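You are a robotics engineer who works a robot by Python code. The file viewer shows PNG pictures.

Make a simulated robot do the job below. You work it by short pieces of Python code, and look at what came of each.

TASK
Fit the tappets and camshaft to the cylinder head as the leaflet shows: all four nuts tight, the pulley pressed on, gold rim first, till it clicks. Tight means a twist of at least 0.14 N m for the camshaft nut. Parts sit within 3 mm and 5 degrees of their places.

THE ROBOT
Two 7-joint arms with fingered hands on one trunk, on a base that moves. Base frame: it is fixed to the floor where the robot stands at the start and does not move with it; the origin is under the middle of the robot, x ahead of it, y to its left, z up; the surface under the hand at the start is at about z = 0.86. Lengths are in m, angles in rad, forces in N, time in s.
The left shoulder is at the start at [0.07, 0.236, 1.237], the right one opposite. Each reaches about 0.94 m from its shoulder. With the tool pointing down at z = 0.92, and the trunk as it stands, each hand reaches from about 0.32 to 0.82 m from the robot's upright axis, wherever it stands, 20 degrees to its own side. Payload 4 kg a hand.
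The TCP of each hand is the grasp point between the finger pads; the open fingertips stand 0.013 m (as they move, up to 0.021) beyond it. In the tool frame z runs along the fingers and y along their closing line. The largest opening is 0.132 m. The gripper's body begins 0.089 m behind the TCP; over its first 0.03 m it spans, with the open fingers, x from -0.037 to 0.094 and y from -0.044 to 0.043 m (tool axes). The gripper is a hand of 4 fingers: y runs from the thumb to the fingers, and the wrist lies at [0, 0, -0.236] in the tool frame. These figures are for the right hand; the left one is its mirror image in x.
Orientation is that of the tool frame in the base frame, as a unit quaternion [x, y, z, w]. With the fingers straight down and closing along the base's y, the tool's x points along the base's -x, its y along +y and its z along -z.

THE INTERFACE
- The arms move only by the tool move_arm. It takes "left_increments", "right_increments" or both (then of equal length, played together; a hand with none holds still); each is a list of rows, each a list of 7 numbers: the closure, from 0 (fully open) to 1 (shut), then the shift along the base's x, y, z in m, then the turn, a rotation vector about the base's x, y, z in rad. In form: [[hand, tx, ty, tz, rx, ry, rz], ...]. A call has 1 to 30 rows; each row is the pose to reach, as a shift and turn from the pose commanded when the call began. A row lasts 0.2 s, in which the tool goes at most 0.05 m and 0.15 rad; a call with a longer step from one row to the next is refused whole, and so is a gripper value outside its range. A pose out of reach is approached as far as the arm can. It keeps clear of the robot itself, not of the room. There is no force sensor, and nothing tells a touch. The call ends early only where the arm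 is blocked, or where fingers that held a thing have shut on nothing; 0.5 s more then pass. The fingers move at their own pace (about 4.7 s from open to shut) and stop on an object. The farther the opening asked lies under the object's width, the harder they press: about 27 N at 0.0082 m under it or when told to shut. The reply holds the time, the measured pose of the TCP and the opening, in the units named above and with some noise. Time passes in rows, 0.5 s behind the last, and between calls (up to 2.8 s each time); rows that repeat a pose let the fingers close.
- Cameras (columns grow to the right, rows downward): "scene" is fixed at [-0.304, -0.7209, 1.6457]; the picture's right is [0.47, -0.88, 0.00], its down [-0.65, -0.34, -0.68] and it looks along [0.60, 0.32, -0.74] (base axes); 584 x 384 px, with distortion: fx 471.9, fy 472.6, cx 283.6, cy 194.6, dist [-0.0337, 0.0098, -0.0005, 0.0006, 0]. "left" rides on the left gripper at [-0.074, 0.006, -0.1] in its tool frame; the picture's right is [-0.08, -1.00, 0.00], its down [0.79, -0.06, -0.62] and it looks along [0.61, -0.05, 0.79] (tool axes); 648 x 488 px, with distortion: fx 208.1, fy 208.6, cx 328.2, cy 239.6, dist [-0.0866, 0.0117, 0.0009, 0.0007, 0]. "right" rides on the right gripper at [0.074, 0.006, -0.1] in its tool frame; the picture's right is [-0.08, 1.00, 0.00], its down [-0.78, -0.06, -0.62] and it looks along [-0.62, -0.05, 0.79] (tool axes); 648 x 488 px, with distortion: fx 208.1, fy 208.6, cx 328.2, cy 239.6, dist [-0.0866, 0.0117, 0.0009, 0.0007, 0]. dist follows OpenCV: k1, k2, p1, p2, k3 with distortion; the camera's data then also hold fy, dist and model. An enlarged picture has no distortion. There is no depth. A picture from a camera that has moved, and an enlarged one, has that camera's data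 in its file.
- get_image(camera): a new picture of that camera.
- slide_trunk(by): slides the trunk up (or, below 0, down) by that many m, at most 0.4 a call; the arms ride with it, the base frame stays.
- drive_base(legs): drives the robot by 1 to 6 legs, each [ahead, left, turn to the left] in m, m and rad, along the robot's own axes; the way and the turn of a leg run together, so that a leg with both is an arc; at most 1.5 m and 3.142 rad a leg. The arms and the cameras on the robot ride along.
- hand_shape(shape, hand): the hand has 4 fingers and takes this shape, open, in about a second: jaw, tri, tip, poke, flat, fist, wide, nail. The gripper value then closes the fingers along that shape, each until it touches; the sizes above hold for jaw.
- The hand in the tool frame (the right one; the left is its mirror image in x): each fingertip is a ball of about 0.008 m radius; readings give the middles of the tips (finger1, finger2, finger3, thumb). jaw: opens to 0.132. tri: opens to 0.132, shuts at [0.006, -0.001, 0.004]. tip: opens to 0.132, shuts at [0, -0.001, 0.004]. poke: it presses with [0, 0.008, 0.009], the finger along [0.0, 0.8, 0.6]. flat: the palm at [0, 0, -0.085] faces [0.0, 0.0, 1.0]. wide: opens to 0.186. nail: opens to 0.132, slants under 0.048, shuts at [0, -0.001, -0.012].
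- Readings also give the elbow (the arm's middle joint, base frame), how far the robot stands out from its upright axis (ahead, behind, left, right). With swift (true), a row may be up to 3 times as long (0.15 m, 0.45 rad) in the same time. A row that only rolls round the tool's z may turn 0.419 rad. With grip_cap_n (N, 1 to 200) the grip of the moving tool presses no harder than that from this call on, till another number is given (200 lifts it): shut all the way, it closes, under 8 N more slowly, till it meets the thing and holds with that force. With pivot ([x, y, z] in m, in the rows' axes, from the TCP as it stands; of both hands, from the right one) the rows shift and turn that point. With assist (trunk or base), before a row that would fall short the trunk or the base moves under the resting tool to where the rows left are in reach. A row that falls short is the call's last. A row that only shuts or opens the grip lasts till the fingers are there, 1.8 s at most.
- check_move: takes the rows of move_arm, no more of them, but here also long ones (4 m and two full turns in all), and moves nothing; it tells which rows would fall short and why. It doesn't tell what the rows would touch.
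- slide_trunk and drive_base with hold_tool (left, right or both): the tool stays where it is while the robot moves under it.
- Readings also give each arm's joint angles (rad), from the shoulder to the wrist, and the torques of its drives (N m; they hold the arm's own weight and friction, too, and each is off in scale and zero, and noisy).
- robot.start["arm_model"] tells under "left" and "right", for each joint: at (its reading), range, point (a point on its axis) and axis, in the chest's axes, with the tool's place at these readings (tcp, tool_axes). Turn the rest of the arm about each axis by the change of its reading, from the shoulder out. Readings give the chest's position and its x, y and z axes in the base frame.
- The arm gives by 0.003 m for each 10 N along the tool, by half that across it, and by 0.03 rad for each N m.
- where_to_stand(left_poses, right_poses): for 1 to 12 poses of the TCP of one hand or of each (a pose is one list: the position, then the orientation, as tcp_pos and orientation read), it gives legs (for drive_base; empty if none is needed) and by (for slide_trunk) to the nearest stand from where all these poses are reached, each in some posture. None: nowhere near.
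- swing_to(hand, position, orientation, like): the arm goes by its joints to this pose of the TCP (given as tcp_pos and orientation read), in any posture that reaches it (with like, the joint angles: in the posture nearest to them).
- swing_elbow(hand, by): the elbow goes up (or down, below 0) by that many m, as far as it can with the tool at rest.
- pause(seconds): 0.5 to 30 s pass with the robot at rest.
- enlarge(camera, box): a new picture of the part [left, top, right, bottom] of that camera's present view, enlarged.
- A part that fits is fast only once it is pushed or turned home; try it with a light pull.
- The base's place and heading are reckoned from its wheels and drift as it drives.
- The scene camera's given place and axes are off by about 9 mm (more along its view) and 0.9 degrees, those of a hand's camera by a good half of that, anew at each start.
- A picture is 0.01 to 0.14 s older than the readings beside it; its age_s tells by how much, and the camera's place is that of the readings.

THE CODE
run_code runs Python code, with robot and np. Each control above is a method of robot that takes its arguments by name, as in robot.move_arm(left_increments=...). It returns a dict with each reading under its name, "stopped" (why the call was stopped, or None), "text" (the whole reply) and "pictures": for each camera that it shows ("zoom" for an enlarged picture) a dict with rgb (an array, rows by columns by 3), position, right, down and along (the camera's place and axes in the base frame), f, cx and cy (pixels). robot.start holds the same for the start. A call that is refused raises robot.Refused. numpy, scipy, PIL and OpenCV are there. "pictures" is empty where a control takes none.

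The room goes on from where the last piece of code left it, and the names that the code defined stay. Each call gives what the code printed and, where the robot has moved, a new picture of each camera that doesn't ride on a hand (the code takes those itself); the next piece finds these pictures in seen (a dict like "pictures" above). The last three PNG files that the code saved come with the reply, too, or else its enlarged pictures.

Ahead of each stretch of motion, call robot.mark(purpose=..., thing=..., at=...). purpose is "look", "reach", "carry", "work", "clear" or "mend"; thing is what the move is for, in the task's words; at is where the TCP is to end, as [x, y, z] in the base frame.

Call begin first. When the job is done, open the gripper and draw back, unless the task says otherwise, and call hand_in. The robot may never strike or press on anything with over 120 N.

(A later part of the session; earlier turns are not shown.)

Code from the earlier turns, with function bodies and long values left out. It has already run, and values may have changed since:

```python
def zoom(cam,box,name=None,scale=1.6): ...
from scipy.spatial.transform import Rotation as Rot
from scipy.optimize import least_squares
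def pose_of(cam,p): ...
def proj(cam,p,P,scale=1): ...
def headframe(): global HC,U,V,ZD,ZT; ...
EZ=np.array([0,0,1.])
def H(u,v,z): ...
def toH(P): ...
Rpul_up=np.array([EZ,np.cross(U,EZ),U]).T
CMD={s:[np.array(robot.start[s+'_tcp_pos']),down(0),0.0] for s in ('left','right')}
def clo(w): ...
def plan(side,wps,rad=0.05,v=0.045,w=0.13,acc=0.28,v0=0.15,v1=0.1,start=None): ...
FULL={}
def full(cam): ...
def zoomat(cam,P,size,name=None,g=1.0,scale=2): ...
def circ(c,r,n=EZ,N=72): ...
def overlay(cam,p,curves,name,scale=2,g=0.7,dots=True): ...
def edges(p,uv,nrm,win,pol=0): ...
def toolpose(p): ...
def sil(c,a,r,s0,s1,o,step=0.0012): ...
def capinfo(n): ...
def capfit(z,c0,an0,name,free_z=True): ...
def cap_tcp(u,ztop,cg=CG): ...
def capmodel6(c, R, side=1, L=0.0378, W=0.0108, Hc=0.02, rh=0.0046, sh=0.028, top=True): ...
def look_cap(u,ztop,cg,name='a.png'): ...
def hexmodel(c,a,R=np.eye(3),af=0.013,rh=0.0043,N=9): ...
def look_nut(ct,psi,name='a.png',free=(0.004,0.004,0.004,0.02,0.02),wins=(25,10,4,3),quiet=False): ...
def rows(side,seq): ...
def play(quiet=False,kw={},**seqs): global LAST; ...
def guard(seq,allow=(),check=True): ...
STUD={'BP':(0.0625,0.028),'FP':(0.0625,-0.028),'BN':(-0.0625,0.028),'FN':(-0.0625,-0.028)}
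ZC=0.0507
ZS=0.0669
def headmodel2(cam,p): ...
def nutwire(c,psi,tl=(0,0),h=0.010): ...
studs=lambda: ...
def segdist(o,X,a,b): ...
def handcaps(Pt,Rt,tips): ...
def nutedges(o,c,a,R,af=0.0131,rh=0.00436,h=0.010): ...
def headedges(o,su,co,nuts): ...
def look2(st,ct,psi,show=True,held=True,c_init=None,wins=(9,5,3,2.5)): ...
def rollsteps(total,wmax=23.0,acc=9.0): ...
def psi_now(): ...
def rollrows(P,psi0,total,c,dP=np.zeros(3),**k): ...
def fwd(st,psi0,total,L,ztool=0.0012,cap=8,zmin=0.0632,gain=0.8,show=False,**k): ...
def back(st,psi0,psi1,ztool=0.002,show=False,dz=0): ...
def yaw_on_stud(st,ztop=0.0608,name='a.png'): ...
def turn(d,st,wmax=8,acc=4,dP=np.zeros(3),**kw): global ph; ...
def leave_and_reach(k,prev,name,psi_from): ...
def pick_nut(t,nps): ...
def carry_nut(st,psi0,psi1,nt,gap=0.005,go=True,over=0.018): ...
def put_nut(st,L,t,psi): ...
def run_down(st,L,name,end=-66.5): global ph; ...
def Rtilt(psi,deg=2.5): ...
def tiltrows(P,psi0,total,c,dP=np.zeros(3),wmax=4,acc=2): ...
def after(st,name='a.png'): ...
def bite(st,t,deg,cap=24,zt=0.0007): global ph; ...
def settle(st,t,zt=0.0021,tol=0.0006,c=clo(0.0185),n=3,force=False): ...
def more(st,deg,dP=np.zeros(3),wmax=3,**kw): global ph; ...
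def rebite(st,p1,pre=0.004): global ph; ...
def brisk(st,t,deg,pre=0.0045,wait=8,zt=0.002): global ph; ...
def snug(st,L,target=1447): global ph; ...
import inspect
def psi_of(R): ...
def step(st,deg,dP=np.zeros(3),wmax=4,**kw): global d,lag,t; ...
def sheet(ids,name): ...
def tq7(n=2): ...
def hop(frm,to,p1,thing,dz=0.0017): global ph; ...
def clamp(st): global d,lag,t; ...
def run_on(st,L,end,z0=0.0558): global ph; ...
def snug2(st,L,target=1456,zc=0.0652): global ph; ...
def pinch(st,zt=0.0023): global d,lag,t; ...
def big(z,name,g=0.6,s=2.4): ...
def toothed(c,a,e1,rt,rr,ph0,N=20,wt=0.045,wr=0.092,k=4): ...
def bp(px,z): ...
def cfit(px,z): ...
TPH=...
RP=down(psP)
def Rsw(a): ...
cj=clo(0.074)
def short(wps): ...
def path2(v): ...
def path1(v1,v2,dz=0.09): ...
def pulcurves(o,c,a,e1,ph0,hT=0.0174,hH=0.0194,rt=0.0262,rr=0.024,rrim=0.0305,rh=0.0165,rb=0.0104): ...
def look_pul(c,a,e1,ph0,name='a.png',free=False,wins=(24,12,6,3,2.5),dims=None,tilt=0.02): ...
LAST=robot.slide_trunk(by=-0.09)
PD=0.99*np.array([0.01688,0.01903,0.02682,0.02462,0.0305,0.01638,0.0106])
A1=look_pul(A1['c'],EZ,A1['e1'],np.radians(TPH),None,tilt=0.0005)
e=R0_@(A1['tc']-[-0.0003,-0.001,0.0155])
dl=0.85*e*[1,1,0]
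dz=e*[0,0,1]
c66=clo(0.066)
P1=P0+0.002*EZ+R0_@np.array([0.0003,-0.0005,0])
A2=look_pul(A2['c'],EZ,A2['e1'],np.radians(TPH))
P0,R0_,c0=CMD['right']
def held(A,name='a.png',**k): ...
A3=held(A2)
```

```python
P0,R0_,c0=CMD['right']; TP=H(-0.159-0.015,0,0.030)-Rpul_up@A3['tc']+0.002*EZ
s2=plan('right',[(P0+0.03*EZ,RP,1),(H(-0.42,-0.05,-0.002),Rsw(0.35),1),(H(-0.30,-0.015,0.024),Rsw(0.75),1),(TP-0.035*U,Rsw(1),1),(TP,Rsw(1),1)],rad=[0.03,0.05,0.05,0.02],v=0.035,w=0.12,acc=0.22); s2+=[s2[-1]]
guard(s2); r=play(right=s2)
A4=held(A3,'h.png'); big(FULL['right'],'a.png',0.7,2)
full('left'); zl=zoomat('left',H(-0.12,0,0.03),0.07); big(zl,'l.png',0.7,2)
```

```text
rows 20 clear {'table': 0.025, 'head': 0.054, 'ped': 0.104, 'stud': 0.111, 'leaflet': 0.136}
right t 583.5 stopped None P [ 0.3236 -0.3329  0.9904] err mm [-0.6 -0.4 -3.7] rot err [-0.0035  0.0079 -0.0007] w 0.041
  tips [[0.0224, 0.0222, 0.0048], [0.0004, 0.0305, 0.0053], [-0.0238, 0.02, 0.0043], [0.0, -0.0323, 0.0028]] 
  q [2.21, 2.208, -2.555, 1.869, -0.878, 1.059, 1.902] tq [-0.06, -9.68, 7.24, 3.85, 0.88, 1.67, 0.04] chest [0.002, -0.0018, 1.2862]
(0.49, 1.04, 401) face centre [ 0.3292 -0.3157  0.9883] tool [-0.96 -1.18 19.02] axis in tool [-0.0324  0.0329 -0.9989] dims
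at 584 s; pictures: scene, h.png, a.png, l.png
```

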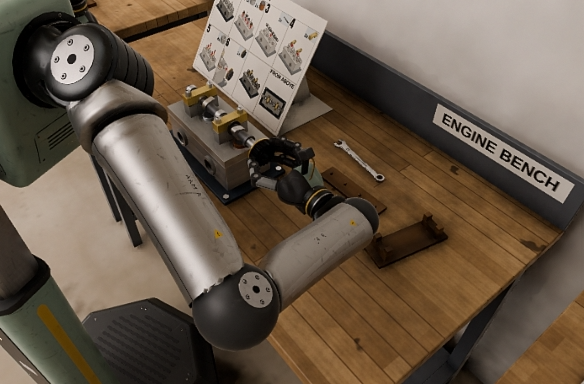

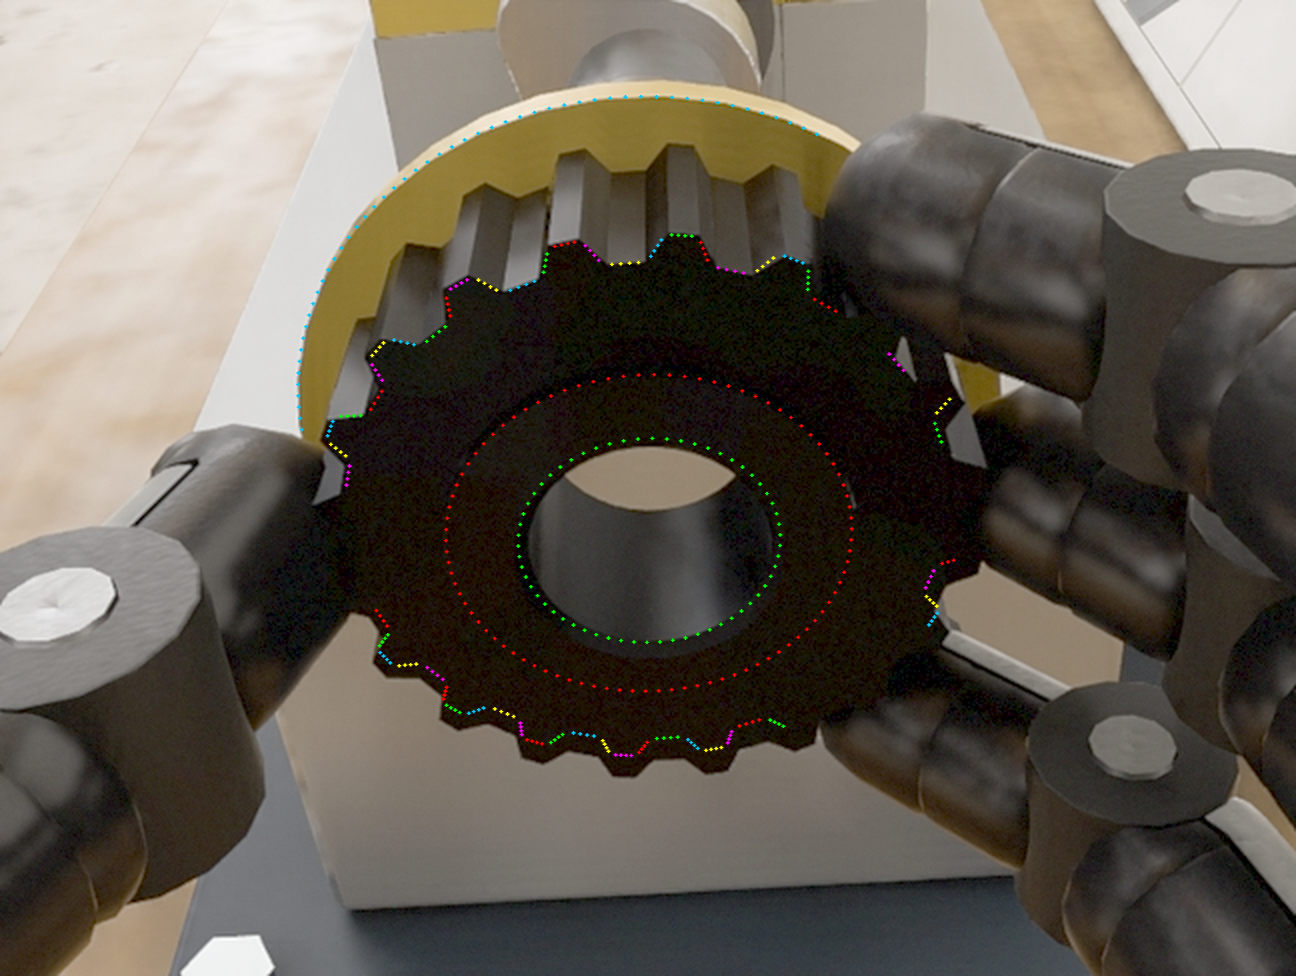

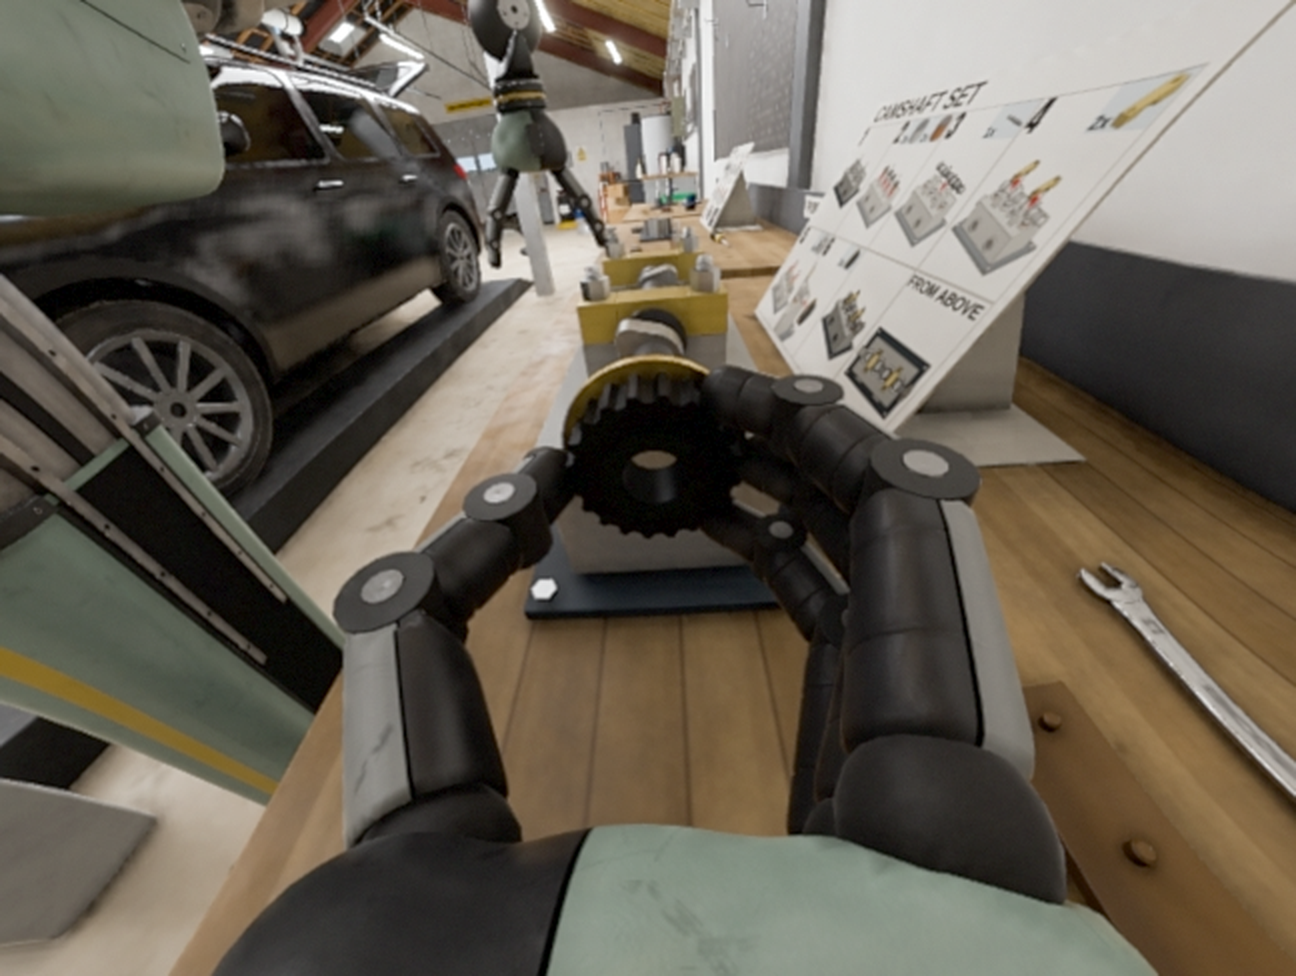

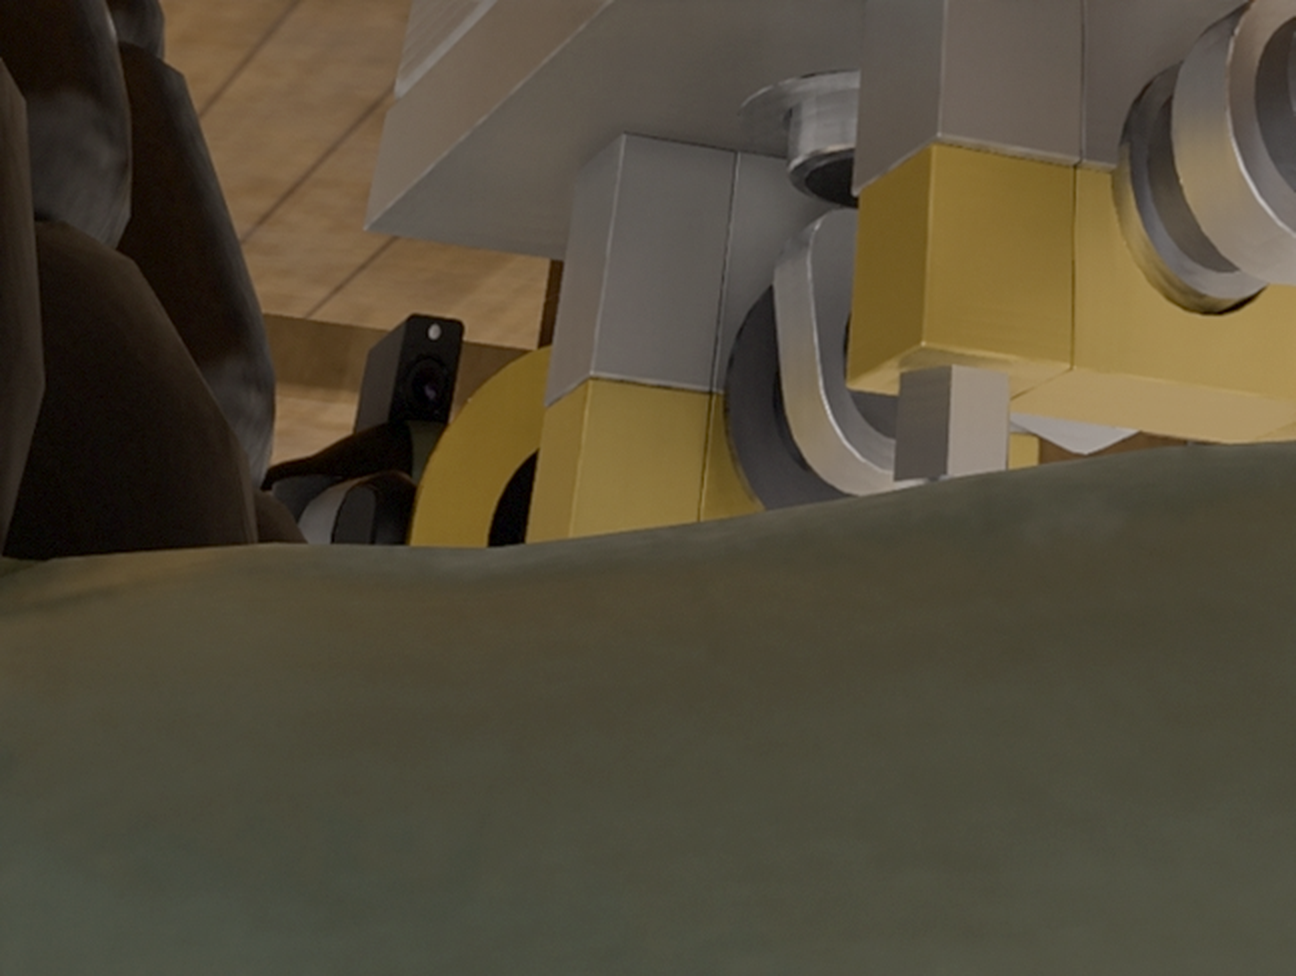

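```python
A4=held(A3,None,wins=(2,2,4,3,2.5))
full('scene'); zs=zoomat('scene',H(-0.155,0,0.03),0.05); big(zs,'a.png',0.55)
zr=zoom('right',[255,100,405,213]); big(zr,'h.png',0.8,2)
print(short([(CMD['right'][0]+d*U,Rpul_up) for d in(0.01,0.02,0.03,0.04,0.05)]))
```

```text
(0.81, 0.29, 438) face centre [ 0.3284 -0.3191  0.9891] tool [-0.15 -0.53 15.67] axis in tool [ 0.0002  0.0075 -1.    ] dims 
every row is in reach
at 584 s; pictures: scene, a.png, h.png
```

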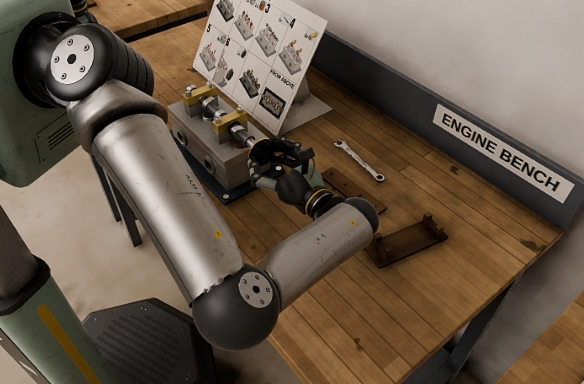

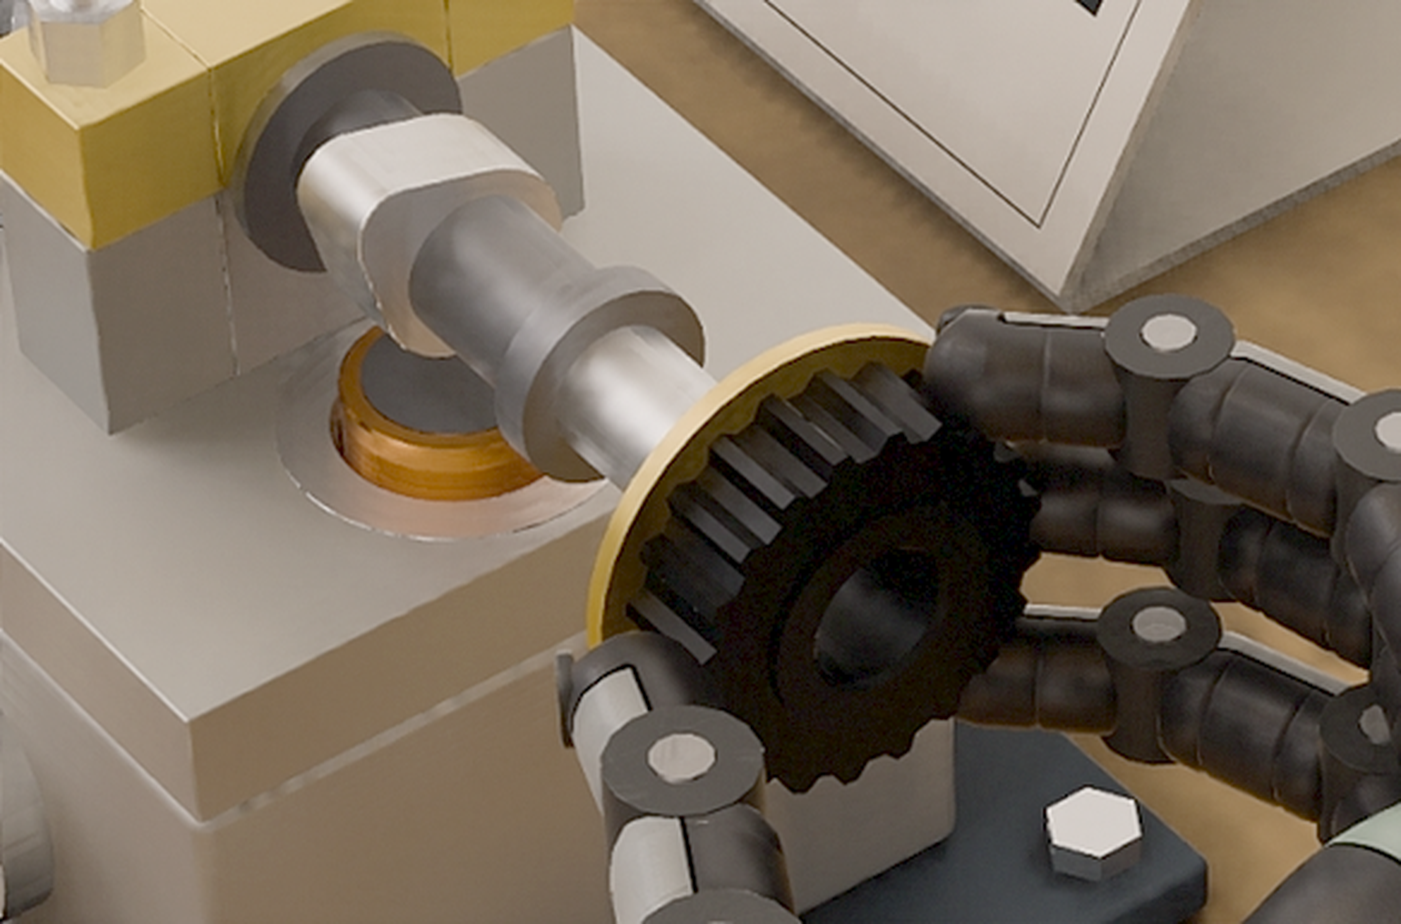

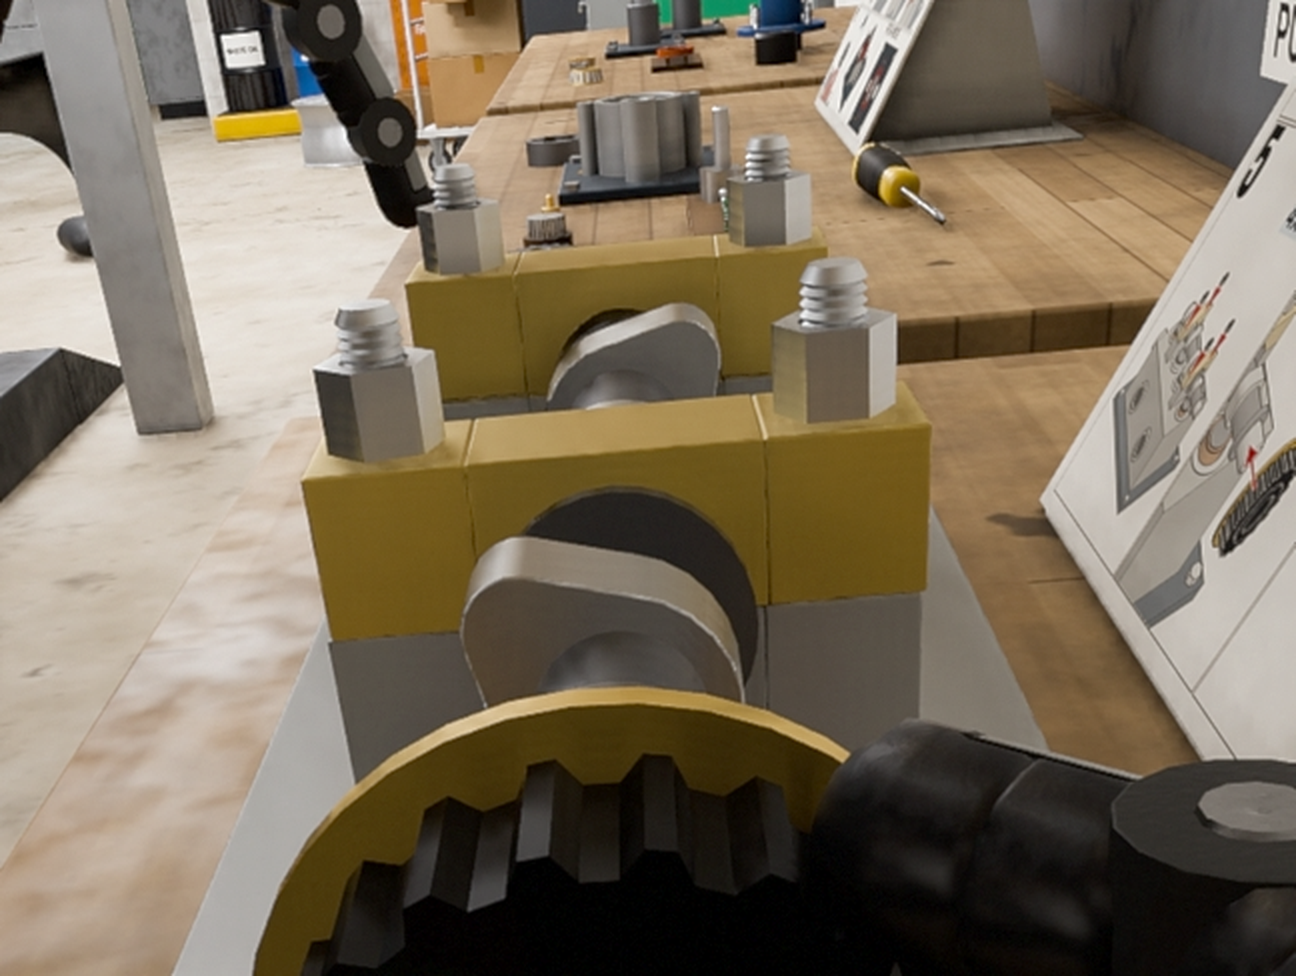

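```python
import types
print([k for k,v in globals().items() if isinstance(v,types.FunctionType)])
def arc(u,r,a0,a1,N=40,c=(0,0.030)):
    a=np.radians(np.linspace(a0,a1,N)); return np.array([H(u,c[0]+r*np.sin(x),c[1]+r*np.cos(x)) for x in a])
def refcurves(cam,o,d):
    ax=H(0,0,0.030); L=lambda a,b,n=25:np.linspace(H(*a),H(*b),n)
    if cam=='scene': return [arc(d[0],d[1],-110,50),arc(d[0],0.009,-110,50),arc(d[2],d[3],-110,40)]+sil(ax,U,0.009,-0.157,-0.141,o,0.0007)+sil(ax,U,0.010,-0.128,-0.110,o,0.0007)+[L((-.1255,-.058,0),(-.1255,.058,0),60),L((-.123,-.06,0),(-.08,-.06,0)),L((-.123,.06,0),(-.06,.06,0))]
    if cam=='right': return [arc(d[2],d[3],-40,90,60)]+[L((-.123,s*.06,0),(-.02,s*.06,0),40) for s in(-1,1)]+[L((-.0735,s*.038,.002),(-.0735,s*.038,.028)) for s in(-1,1)]+[circ(H(su,sv,ZS),0.0029,EZ,16) for su,sv in STUD.values()]
    if cam=='left': return [arc(d[4],d[3],-150,-45,50),L((-.123,-.06,0),(-.02,-.06,0),40),L((-.1255,-.058,0),(-.1255,-.028,0)),L((-.0515,-.038,.002),(-.0515,-.038,.028)),L((-.0515,-.036,0),(-.0515,-.017,0)),L((-.0515,-.036,.03),(-.0515,-.022,.03)),L((-.0735,-.038,.002),(-.0735,-.038,.028))]
RD=np.array([-0.140,0.014,-0.078,0.017,-0.047])
zr=zoom('right',[215,110,435,275]); zl=zoomat('left',H(-0.13,0,0.022),0.05)
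for cam,z,nm in(('scene',zs,'a.png'),('right',zr,'h.png'),('left',zl,'l.png')):
    o=pose_of(cam,z)[0]; overlay(cam,z,refcurves(cam,o,RD)+[circ(A4['c'],PD[4],A4['a'],120),circ(A4['c']+0.0015*A4['a'],PD[4],A4['a'],120)],nm,g=0.6)
print(toH(A4['c']))
```

```text
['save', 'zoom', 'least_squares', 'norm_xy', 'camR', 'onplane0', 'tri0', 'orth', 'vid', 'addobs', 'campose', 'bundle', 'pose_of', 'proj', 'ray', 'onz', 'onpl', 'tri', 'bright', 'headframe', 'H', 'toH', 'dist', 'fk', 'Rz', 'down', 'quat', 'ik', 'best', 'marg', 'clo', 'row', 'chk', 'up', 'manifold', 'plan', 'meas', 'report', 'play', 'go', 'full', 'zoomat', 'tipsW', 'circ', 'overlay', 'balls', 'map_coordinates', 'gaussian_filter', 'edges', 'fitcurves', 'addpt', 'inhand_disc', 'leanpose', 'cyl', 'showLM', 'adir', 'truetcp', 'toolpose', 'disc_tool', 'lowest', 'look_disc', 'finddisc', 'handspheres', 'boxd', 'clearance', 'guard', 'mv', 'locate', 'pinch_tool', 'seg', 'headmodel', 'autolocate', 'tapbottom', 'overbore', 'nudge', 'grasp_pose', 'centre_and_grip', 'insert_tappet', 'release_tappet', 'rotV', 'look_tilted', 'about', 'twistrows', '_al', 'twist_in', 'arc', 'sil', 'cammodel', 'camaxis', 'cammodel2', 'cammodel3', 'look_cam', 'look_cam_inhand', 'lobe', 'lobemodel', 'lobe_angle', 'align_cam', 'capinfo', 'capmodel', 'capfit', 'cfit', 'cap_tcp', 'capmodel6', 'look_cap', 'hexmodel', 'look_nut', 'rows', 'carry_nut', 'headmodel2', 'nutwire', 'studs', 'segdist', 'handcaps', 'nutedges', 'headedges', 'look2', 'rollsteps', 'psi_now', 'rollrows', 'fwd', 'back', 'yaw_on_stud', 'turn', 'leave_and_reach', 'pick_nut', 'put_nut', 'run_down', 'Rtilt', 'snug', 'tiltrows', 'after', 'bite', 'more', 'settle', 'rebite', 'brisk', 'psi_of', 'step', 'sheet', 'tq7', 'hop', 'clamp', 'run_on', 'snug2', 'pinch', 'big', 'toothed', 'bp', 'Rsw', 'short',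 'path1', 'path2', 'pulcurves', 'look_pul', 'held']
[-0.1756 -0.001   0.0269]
at 584 s; pictures: a.png, h.png, l.png
```

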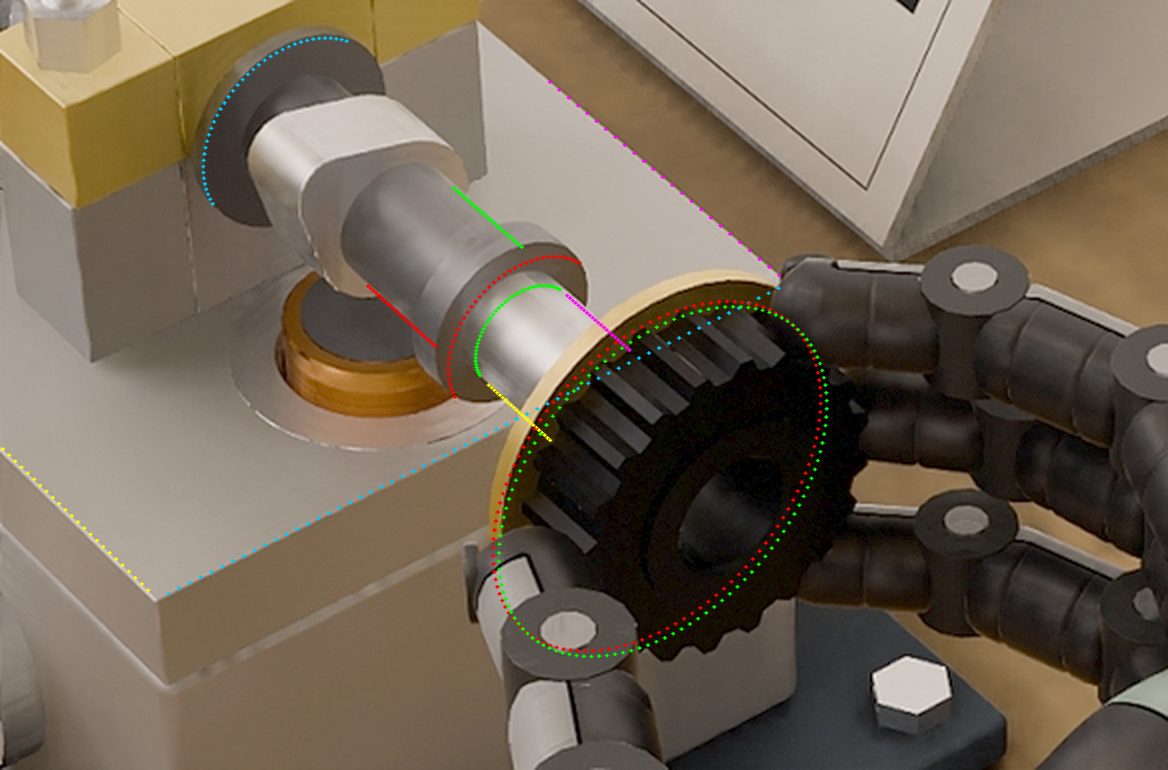

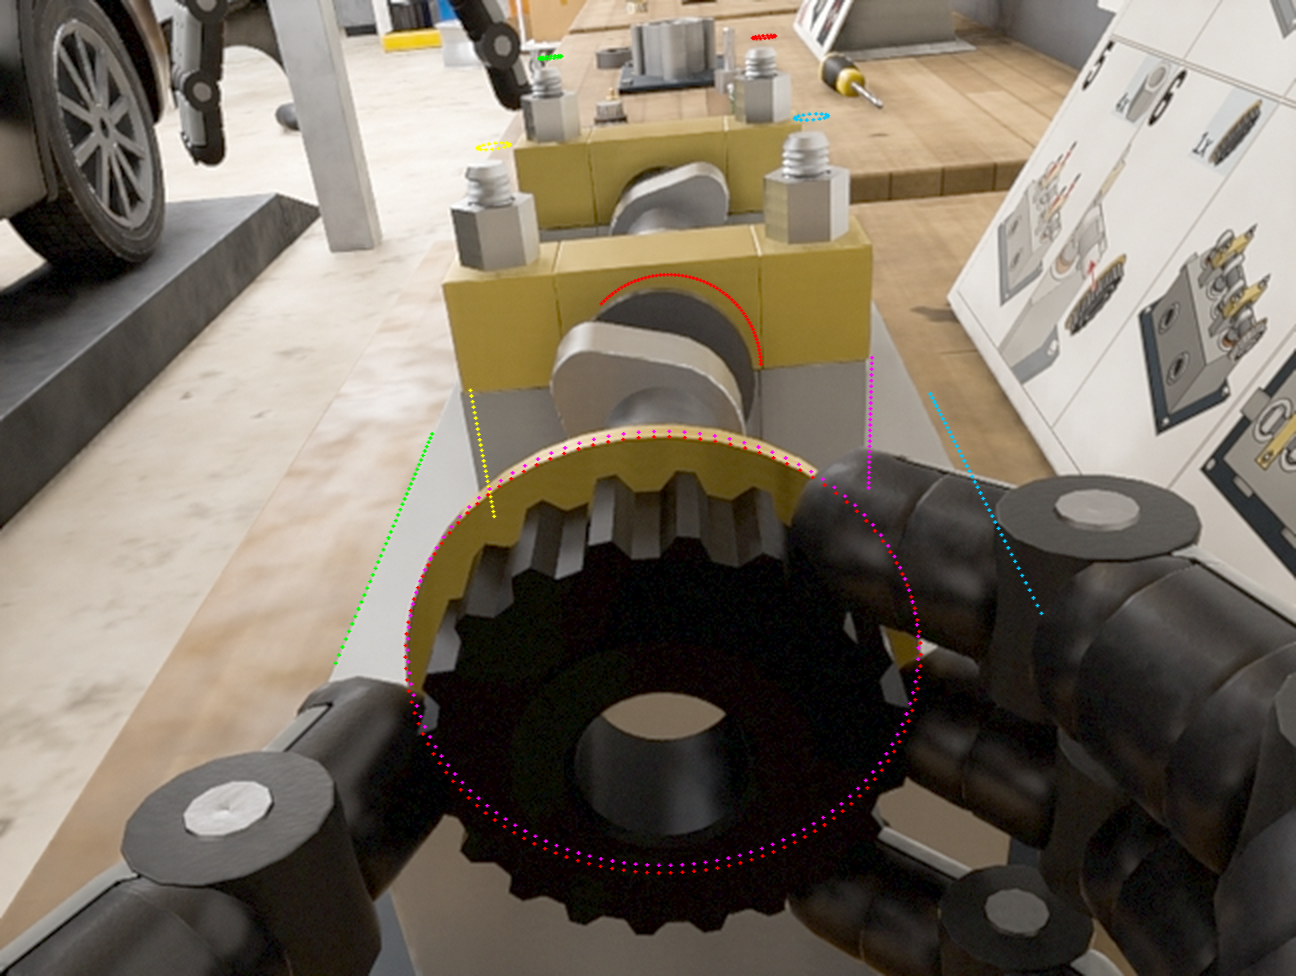

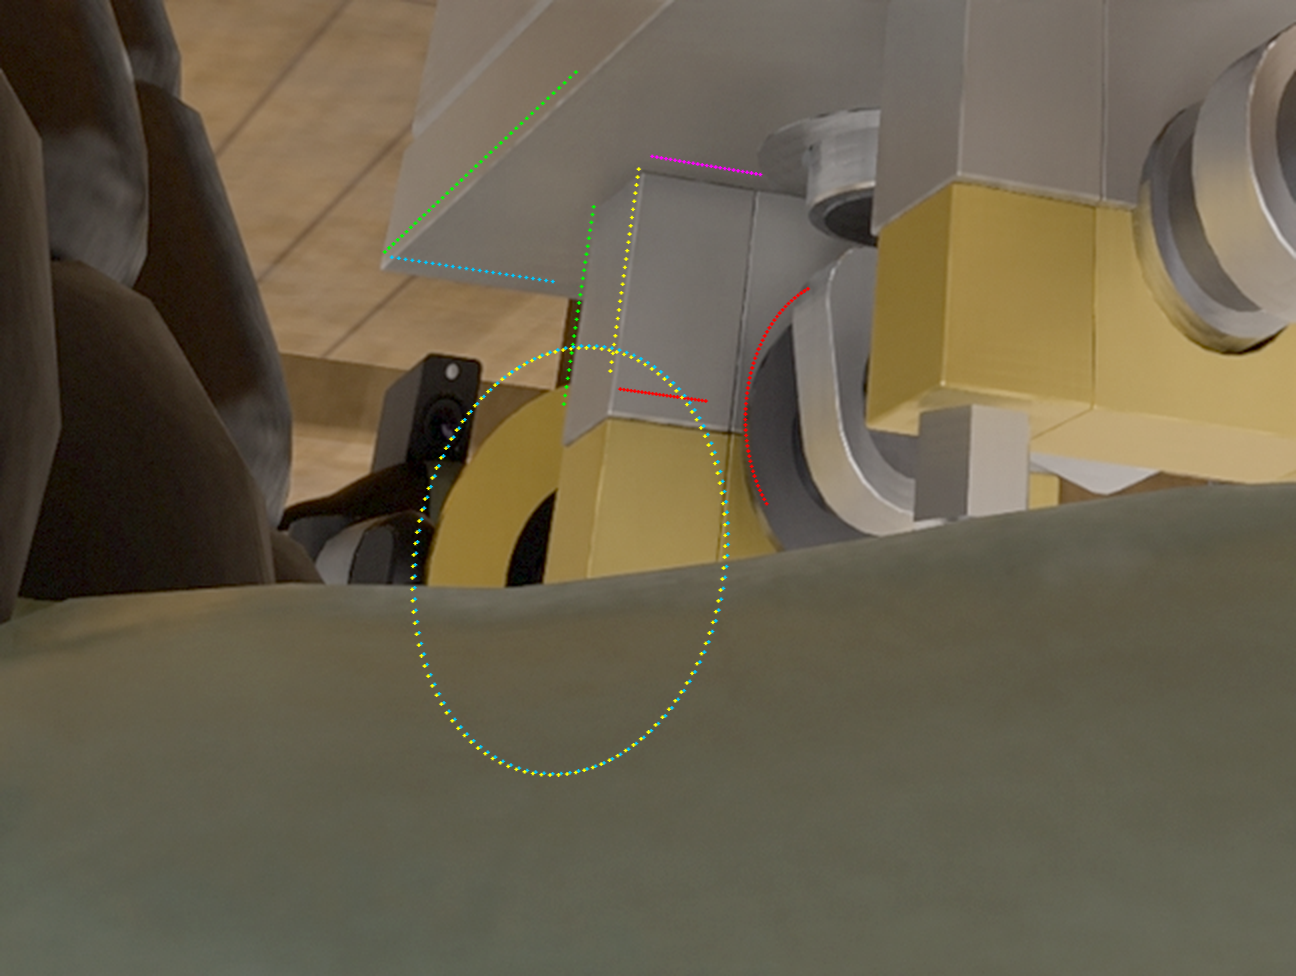

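```python
X0=np.r_[0.0,0.001,0.003, 0,0,0, 0,0,0, 0,0,-0.002, RD+[0.003,0,0.0007,0,0], 0.0,0,0, -0.0005]
def look3(A,x0,wins=(8,5,3,2.5),use=('scene','right','left'),shoulder=True):
    for c_ in use: full(c_)
    vs=dict(scene=zoomat('scene',H(-0.145,0,0.03),0.05),right=zoom('right',[215,110,435,305]),left=zoomat('left',H(-0.13,0,0.022),0.05))
    Pt,Rt=toolpose(vs['right']); B=np.array([U,V,EZ]).T; L=lambda a,b,n=25:np.linspace(H(*a),H(*b),n); ax=H(0,0,0.030)
    def hand(x): return Pt+B@x[:3],Rot.from_rotvec(B@x[3:6]).as_matrix()@Rt
    def model(x,cam):
        P,R=hand(x); d=x[12:17]; c=P+R@(A['tc']+x[17:20]); a=R@A['ta']; e1=R@A['te']; o=pose_of(cam,vs[cam])[0]
        if cam=='right': tf=lambda k:Pt+(k-P)@R@Rt.T; o=P+R@Rt.T@(o-Pt)
        else: off=B@x[(6 if cam=='scene' else 9):][:3]; tf=lambda k:k-off; o=o+off
        up_=EZ-(EZ@a)*a; up_/=np.linalg.norm(up_); sd=np.cross(up_,a); sd*=np.sign(sd@V)
        def ra(h,a0,a1,N=70): an=np.radians(np.linspace(a0,a1,N)); return c+h*a+PD[4]*(np.outer(np.cos(an),up_)+np.outer(np.sin(an),sd))
        th=toothed(c+a*PD[0],a,e1,PD[2],PD[3],np.radians(TPH),k=3); ang=[np.degrees(np.arctan2((k[1]-c)@sd,(k[1]-c)@up_)) for k in th]
        if cam=='scene':
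            ref=[arc(d[2],d[3],-110,30)]+([arc(d[0],d[1],-110,30),arc(d[0],0.009,-110,30)]+sil(ax,U,0.009,-0.157,-0.140,o,0.0007) if shoulder else [])+sil(ax,U,0.010,-0.124,-0.110,o,0.0005)+[L((-.1255,-.058,0),(-.1255,-.02,0),30),L((-.123,-.06,0),(-.08,-.06,0)),L((-.12,.06,0),(-.06,.06,0))]
            pul=[ra(x[20],-95,20),ra(0.0015,-95,20)]+[k for k,g in zip(th,ang) if -85<g<20 or g<-140 or g>175]
        elif cam=='right':
            ref=[arc(d[2]+0.003,d[3],-35,85,60)]+[L((-.123,-.06,0),(-.03,-.06,0),40),L((-.123,.06,0),(0.02,.06,0),40)]+[L((-.0735,s*.038,.002),(-.0735,s*.038,.028)) for s in(-1,1)]+[L((su+.0029,sv-.001,ZS),(su+.0029,sv+.001,ZS),10) for su,sv in STUD.values()]+[L((su+s*.0108,-.015,ZC),(su+s*.0108,.015,ZC),30) for su,s in((-.0625,1),(.0625,1))]+[k for su,sv in STUD.values() for k in sil(H(su,sv,0),EZ,0.0038,0.0625,0.0655,o,0.0003)]
            pul=[ra(0.0015,-80,30)]+[k for k,g in zip(th,ang) if -70<g<30 or abs(g)>140]
        else:
            ref=[arc(d[4],d[3],-140,-60,50),L((-.123,-.06,0),(-.02,-.06,0),40),L((-.1255,-.058,0),(-.1255,-.03,0),40),L((-.0515,-.038,.002),(-.0515,-.038,.028)),L((-.0515,-.036,0),(-.0515,-.017,0)),L((-.0735,-.038,.014),(-.0735,-.038,.028))]
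            pul=[ra(x[20],-165,-100)]
        caps=[(P+R@np.array(f),P+R@(np.array(f)+[0,np.sign(f[1])*0.025,-0.03]),0.0115) for f in LAST['right_fingertips']]
        return ref,pul,tf,o,c,a,caps
    x=x0.copy(); pri=np.r_[[.004]*3,[.006]*3,[.0007]*3,[.002]*3,[.001]*5,[.0004]*3,.0005]
    for win in wins:
        D={}
        for cam in use:
            p=vs[cam]; ref,pul,tf,o,c,a,caps=model(x,cam); Hh,W=p['rgb'].shape[:2]; E=[];N=[];K=[]
            for i,k in enumerate(ref+pul):
                uv=proj(cam,p,tf(k)); tt=np.gradient(uv,axis=0); n=np.c_[tt[:,1],-tt[:,0]]; n/=np.linalg.norm(n,axis=1)[:,None]+1e-12; e,m=edges(p,uv,n,min(win,3) if (cam=='right' and i>=len(ref)) else win)
                ok=(m>0.25)&(uv[:,0]>3)&(uv[:,0]<W-3)&(uv[:,1]>3)&(uv[:,1]<Hh-3)
                if cam!='left':
                    for p_,q_,r_ in caps: ok&=segdist(o,k,p_,q_)>r_
                    if i<len(ref):
                        for h,r_ in((0,0.032),(0.008,0.028),(PD[0],0.028)):
                            s=(h-(k-c)@a)/((o-k)@a); ok&=np.linalg.norm(k+(o-k)*s[:,None]-c-h*a,axis=1)>r_
                E.append(e);N.append(n);K.append(ok)
            D[cam]=(np.vstack(E),np.vstack(N),np.concatenate(K))
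        def res(x,cam):
            ref,pul,tf,*_=model(x,cam); E,N,K=D[cam]; return np.sum((proj(cam,vs[cam],tf(np.vstack(ref+pul)))-E)*N,1)[K]
        x=least_squares(lambda x:np.concatenate([res(x,c_) for c_ in use]+[np.tile((x-x0)/pri/3,9)]),x,x_scale=1e-3,loss='cauchy',f_scale=max(0.6,win/5),max_nfev=12).x
    for cam,nm in(('scene','a.png'),('right','h.png'),('left','l.png')):
        if cam in use: ref,pul,tf,o,c,a,_=model(x,cam); overlay(cam,vs[cam],[tf(np.vstack(ref+pul))[D[cam][2]]],nm,g=0.6); print(cam,'inl',round(float(np.mean(np.abs(res(x,cam))<1)),2),end='; ')
    print('\nface',np.round(1000*toH(c+x[20]*a),2),'axis',np.round(-B.T@a,4),'\nx',np.round(1000*x,2)); return dict(c=toH(c+x[20]*a),a=-B.T@a,x=x)
B1=look3(A4,X0)
```

```text
Traceback (most recent call last):
  File "code221", line 46, in <module>
    B1=look3(A4,X0)
  File "code221", line 42, in look3
    x=least_squares(lambda x:np.concatenate([res(x,c_) for c_ in use]+[np.tile((x-x0)/pri/3,9)]),x,x_scale=1e-3,loss='cauchy',f_scale=max(0.6,win/5),max_nfev=12).x
      ~~~~~~~~~~~~~^^^^^^^^^^^^^^^^^^^^^^^^^^^^^^^^^^^^^^^^^^^^^^^^^^^^^^^^^^^^^^^^^^^^^^^^^^^^^^^^^^^^^^^^^^^^^^^^^^^^^^^^^^^^^^^^^^^^^^^^^^^^^^^^^^^^^^^^^^^^^^
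  File "code221", line 42, in <lambda>
    x=least_squares(lambda x:np.concatenate([res(x,c_) for c_ in use]+[np.tile((x-x0)/pri/3,9)]),x,x_scale=1e-3,loss='cauchy',f_scale=max(0.6,win/5),max_nfev=12).x
                                             ~~~^^^^^^
  File "code221", line 41, in res
    ref,pul,tf,*_=model(x,cam); E,N,K=D[cam]; return np.sum((proj(cam,vs[cam],tf(np.vstack(ref+pul)))-E)*N,1)[K]
                                                             ~~~~~~~~~~~~~~~~~~~~~~~~~~~~~~~~~~~~~~~~^~
ValueError: operands could not be broadcast together with shapes (540,2) (546,2)
at 584 s; pictures: 1564_zoom.png, 1565_zoom.png, 1566_zoom.png
```

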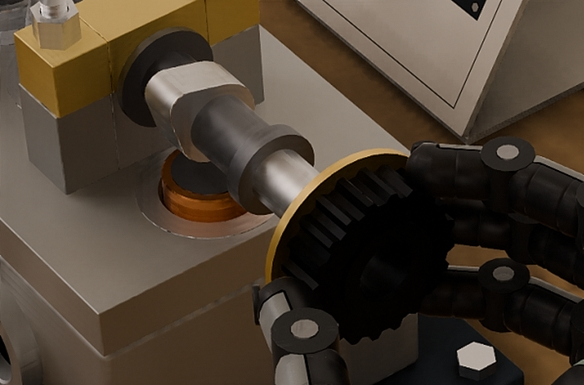

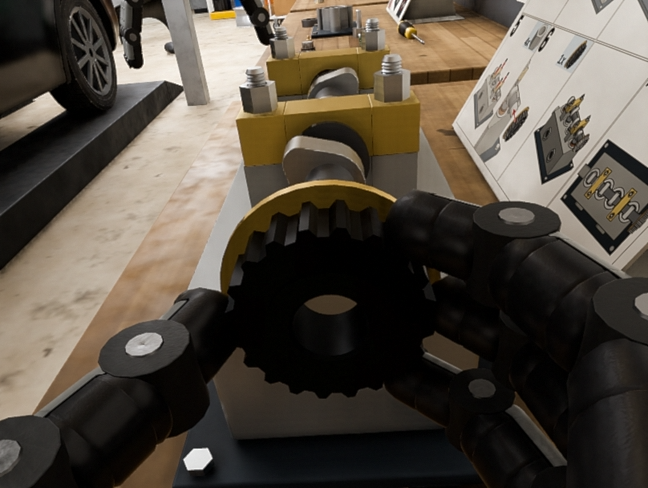

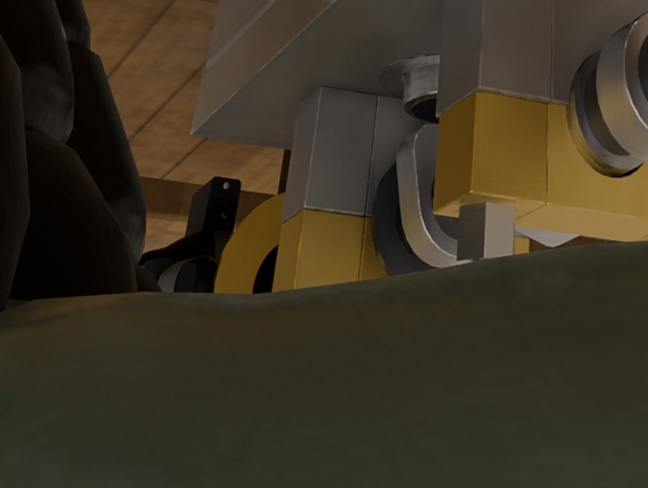

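```python
src=inspect.getsource(look3)
src=src.replace("ang=[np.degrees(np.arctan2((k[1]-c)@sd,(k[1]-c)@up_)) for k in th]","ang=ANG.setdefault(0,[np.degrees(np.arctan2((k[1]-c)@sd,(k[1]-c)@up_)) for k in th] if not ANG else None)").replace("    for c_ in use: full(c_)\n","    ANG={}\n    for c_ in use: full(c_)\n")
SRC3=src; exec(src)
B1=look3(A4,X0)
```

```text
scene inl 0.81; right inl 0.74; left inl 0.77; 
face [-175.08    0.71   29.91] axis [ 0.9999 -0.0052 -0.0099] 
x [   2.09    1.71    3.08   -2.29   -4.19    1.32    0.     -0.36    0.29   -1.74   -0.05   -2.87 -135.79   14.04  -76.97   16.9   -49.4    -0.     -0.01
    0.05    1.59]
at 584 s; pictures: a.png, h.png, l.png
```

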